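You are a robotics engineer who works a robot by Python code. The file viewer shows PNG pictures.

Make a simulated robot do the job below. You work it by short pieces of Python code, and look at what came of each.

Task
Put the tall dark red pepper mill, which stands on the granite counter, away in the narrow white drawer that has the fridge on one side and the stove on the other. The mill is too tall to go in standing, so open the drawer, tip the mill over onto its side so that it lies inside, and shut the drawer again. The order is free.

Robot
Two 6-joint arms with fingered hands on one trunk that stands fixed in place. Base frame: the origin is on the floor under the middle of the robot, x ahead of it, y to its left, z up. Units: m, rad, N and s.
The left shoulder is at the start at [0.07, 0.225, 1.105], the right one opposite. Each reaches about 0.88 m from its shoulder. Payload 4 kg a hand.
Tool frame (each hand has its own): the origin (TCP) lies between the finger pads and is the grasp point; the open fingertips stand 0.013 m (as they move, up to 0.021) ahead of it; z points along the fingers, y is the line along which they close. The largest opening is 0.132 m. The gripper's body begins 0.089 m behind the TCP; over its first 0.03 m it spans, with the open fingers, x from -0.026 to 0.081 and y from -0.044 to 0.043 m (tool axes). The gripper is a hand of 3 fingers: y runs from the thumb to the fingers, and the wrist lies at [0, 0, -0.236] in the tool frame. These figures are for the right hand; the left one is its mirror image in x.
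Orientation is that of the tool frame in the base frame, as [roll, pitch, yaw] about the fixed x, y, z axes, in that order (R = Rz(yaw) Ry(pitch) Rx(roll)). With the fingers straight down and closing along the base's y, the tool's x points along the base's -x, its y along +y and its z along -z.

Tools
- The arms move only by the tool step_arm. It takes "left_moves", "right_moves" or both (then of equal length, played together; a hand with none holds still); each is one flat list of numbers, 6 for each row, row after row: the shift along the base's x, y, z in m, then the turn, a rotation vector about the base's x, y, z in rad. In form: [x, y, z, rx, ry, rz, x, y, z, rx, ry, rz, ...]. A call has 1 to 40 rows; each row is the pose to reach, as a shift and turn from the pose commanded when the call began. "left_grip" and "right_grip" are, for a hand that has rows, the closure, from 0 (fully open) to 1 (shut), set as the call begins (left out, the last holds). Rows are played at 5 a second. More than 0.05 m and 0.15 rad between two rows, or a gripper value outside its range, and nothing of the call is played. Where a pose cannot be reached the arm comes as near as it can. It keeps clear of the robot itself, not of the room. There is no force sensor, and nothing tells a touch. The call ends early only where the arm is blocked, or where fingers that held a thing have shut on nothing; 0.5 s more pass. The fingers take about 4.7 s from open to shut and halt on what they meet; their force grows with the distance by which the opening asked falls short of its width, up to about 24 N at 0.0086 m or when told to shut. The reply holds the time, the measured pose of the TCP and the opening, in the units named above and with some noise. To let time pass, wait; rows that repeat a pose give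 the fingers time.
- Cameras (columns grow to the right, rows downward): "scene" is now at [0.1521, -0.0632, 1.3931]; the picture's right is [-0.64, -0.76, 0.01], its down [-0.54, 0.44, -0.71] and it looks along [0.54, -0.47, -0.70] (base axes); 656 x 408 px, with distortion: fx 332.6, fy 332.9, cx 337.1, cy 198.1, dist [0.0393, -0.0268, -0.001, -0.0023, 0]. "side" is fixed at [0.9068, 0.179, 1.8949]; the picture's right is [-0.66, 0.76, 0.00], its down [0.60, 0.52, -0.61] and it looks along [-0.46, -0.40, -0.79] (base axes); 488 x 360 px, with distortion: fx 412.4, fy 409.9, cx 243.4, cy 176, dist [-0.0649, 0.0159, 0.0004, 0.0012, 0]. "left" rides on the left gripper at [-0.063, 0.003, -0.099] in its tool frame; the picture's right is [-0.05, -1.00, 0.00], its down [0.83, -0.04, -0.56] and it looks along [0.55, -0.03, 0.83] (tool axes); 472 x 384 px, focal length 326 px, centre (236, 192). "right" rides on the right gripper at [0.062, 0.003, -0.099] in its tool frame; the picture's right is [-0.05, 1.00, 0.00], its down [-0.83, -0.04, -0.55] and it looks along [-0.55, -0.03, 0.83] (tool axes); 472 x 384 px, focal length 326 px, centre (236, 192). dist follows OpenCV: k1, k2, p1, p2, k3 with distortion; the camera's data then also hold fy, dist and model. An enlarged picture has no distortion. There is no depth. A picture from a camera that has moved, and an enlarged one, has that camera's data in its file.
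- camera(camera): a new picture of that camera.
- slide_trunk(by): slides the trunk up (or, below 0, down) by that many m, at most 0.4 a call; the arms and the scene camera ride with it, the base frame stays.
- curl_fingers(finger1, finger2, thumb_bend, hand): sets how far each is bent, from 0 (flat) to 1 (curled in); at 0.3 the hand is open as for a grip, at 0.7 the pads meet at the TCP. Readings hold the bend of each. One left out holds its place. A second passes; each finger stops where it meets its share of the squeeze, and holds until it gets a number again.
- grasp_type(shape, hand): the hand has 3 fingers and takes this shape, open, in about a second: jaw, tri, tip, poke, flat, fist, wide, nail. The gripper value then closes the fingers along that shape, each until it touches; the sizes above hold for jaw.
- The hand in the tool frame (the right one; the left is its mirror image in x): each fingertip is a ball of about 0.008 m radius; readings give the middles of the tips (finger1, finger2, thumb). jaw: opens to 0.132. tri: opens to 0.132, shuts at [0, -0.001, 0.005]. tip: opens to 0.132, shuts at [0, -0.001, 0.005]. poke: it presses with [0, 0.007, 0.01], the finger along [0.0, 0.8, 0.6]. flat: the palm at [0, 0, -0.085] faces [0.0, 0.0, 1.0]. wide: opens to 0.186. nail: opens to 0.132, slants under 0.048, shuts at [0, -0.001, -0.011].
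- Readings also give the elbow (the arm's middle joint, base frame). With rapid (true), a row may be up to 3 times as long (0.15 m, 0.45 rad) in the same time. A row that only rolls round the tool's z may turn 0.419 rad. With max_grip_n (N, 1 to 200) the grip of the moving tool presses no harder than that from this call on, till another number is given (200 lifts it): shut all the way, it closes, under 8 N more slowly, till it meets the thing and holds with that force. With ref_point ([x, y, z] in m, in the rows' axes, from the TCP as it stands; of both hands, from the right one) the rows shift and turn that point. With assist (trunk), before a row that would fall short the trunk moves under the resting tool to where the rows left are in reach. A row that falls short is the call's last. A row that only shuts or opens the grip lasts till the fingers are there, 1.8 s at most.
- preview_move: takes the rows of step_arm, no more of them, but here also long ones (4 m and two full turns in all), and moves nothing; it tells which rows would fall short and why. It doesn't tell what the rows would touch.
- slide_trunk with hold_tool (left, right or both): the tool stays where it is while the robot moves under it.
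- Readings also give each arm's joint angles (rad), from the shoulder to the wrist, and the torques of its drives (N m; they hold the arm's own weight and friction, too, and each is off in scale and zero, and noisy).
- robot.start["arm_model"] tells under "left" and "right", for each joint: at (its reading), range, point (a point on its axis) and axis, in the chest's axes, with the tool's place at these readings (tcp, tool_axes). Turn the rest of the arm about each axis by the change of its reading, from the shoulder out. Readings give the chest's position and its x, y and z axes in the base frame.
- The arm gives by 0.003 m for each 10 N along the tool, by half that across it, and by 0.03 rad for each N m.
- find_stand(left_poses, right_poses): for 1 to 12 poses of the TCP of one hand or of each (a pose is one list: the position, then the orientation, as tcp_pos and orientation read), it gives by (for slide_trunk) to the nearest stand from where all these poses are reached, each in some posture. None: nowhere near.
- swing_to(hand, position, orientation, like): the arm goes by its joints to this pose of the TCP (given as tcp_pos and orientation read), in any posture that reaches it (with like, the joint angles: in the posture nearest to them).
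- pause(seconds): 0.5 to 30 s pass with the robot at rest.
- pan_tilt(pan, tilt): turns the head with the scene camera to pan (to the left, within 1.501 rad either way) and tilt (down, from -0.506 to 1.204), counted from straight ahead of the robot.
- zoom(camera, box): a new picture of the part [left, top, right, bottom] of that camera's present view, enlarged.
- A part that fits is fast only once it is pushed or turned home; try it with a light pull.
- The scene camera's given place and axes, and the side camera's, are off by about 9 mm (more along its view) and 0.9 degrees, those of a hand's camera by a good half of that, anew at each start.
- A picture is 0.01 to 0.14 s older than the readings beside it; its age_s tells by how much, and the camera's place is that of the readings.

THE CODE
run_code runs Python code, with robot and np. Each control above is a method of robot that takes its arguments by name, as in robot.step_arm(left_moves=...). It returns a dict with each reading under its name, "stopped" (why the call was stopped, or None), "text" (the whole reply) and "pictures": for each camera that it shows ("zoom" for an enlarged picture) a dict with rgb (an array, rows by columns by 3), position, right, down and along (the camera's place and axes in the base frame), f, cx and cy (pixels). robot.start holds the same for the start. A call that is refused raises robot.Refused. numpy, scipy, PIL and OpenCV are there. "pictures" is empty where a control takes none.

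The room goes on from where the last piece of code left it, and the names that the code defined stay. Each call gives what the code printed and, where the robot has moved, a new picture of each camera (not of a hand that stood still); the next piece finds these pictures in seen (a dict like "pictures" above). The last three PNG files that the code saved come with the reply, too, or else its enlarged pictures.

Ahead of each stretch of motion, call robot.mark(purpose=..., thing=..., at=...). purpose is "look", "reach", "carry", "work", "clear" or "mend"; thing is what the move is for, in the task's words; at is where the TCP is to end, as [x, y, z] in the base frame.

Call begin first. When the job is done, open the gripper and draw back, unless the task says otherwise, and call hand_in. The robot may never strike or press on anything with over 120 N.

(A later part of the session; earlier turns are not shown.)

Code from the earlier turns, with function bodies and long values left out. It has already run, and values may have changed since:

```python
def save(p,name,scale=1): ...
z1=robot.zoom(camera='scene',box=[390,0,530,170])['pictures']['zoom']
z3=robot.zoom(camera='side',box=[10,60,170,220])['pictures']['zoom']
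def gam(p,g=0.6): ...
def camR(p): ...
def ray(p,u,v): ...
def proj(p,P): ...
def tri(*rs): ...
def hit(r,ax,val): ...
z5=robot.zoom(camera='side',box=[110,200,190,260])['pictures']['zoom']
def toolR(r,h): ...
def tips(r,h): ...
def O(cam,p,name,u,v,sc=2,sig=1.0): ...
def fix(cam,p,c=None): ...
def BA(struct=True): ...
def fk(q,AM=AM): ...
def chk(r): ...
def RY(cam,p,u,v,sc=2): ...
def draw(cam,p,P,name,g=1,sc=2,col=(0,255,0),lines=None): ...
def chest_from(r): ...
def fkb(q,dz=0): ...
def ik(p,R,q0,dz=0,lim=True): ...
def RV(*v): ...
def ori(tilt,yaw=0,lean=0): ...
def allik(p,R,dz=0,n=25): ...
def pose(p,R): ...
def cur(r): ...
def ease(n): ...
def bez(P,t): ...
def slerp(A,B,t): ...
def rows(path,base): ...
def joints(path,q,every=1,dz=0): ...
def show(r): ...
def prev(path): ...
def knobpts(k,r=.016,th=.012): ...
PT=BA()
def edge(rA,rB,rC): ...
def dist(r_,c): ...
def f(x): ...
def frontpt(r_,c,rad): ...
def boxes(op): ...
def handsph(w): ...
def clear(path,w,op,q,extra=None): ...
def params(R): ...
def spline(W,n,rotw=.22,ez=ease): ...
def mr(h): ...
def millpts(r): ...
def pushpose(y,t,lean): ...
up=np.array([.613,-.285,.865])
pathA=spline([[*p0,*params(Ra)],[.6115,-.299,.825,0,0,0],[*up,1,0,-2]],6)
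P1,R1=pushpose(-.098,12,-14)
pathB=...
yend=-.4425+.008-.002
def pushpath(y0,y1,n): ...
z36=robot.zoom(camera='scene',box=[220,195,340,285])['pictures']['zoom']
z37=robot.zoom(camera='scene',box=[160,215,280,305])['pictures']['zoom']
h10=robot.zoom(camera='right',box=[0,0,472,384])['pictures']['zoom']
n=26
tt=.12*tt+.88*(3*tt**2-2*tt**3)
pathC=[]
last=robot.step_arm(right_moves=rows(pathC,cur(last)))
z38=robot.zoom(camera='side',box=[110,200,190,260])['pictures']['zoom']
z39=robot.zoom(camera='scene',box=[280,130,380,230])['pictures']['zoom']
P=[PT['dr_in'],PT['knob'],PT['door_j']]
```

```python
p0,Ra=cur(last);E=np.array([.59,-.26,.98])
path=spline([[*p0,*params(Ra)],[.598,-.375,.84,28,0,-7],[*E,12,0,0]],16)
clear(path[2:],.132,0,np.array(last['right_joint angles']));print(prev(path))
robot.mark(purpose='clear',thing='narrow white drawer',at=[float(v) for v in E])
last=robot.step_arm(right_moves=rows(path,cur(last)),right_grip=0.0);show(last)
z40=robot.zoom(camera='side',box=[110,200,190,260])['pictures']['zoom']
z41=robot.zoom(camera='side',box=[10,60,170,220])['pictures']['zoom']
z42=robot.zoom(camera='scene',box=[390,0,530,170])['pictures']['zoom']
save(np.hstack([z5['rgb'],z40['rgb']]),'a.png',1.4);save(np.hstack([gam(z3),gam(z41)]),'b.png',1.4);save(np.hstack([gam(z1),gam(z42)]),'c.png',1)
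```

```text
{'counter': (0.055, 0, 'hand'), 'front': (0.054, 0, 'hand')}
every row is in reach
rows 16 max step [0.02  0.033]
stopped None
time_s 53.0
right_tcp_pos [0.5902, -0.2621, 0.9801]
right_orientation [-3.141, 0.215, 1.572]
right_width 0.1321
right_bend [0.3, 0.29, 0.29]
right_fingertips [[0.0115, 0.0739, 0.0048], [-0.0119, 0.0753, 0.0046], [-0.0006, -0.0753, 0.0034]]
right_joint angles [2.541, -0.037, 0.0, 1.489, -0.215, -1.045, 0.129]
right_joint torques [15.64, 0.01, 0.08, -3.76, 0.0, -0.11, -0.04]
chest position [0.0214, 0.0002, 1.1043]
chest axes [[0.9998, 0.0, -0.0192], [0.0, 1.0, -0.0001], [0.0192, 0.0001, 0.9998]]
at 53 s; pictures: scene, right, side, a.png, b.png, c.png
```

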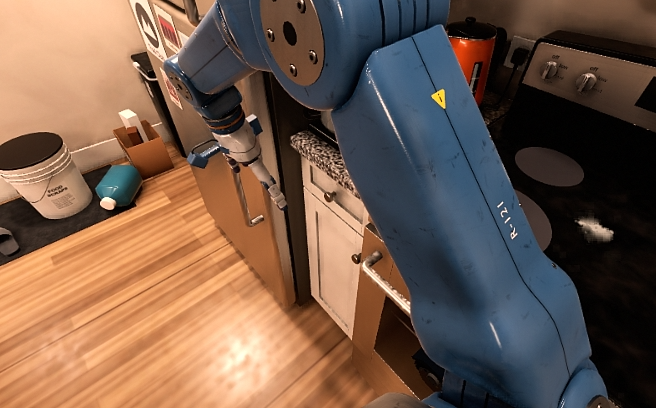

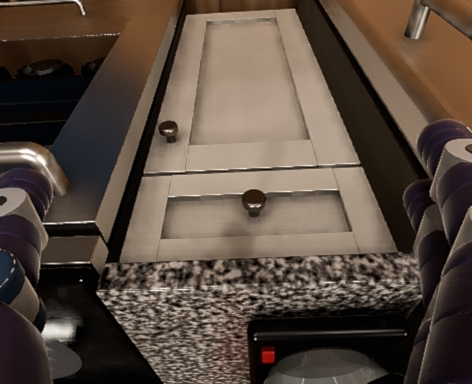

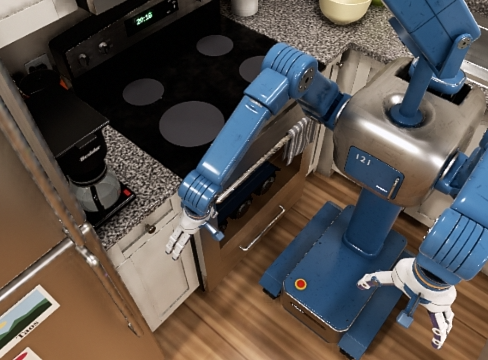

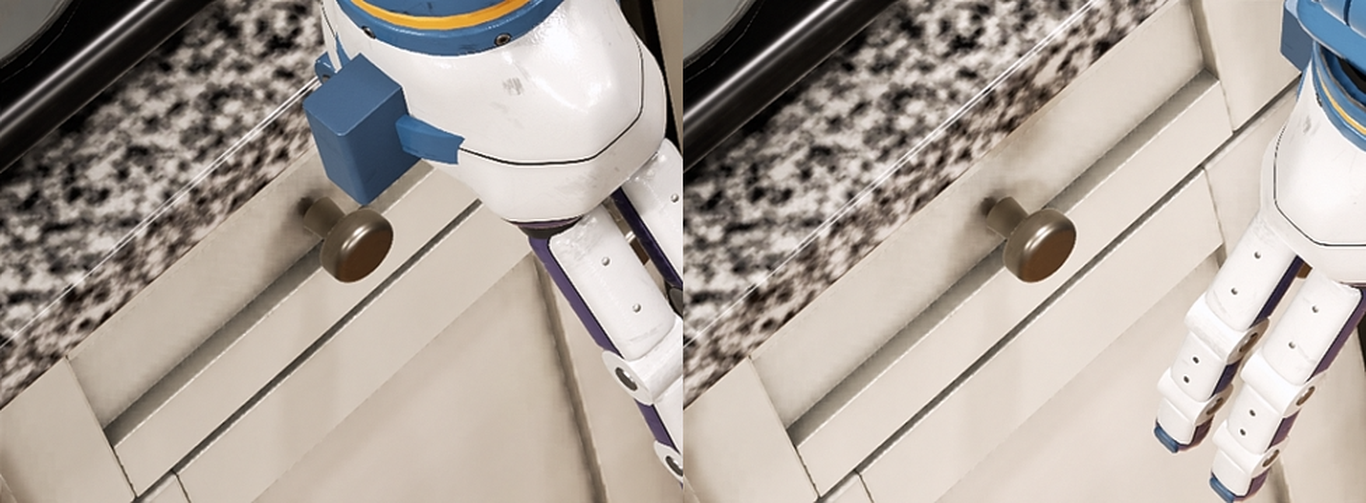

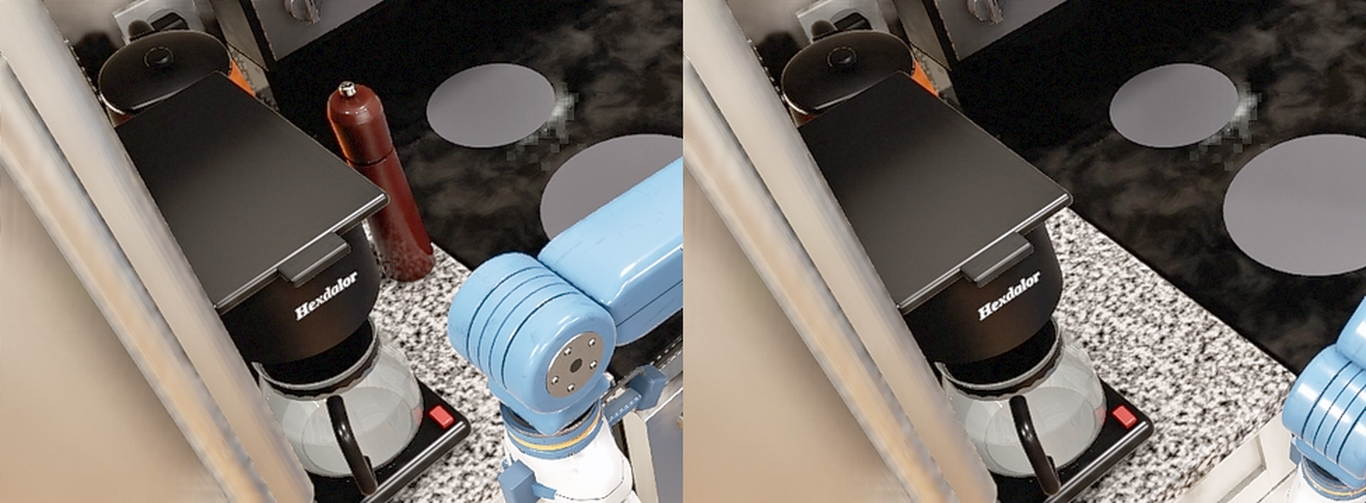

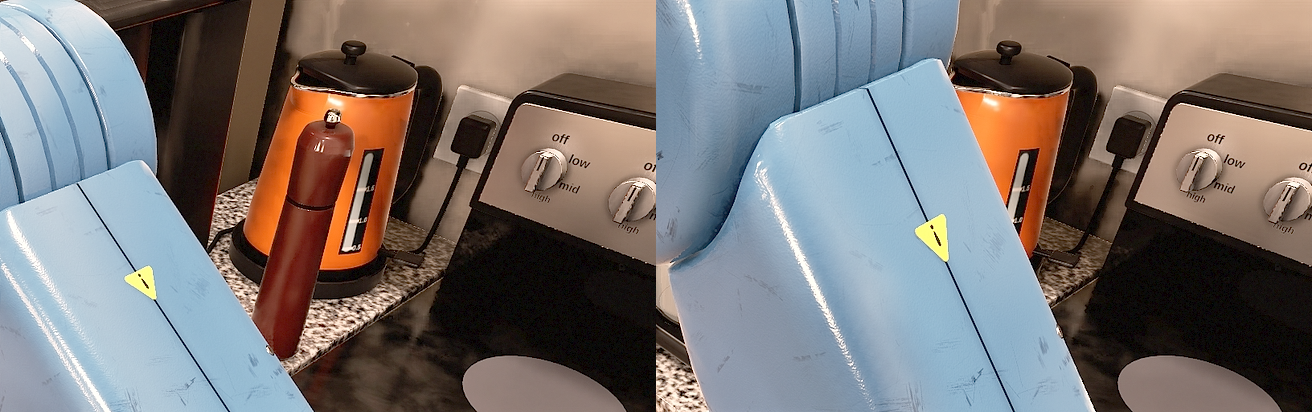

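Request:
hand_in()

```text
Handed in.
```

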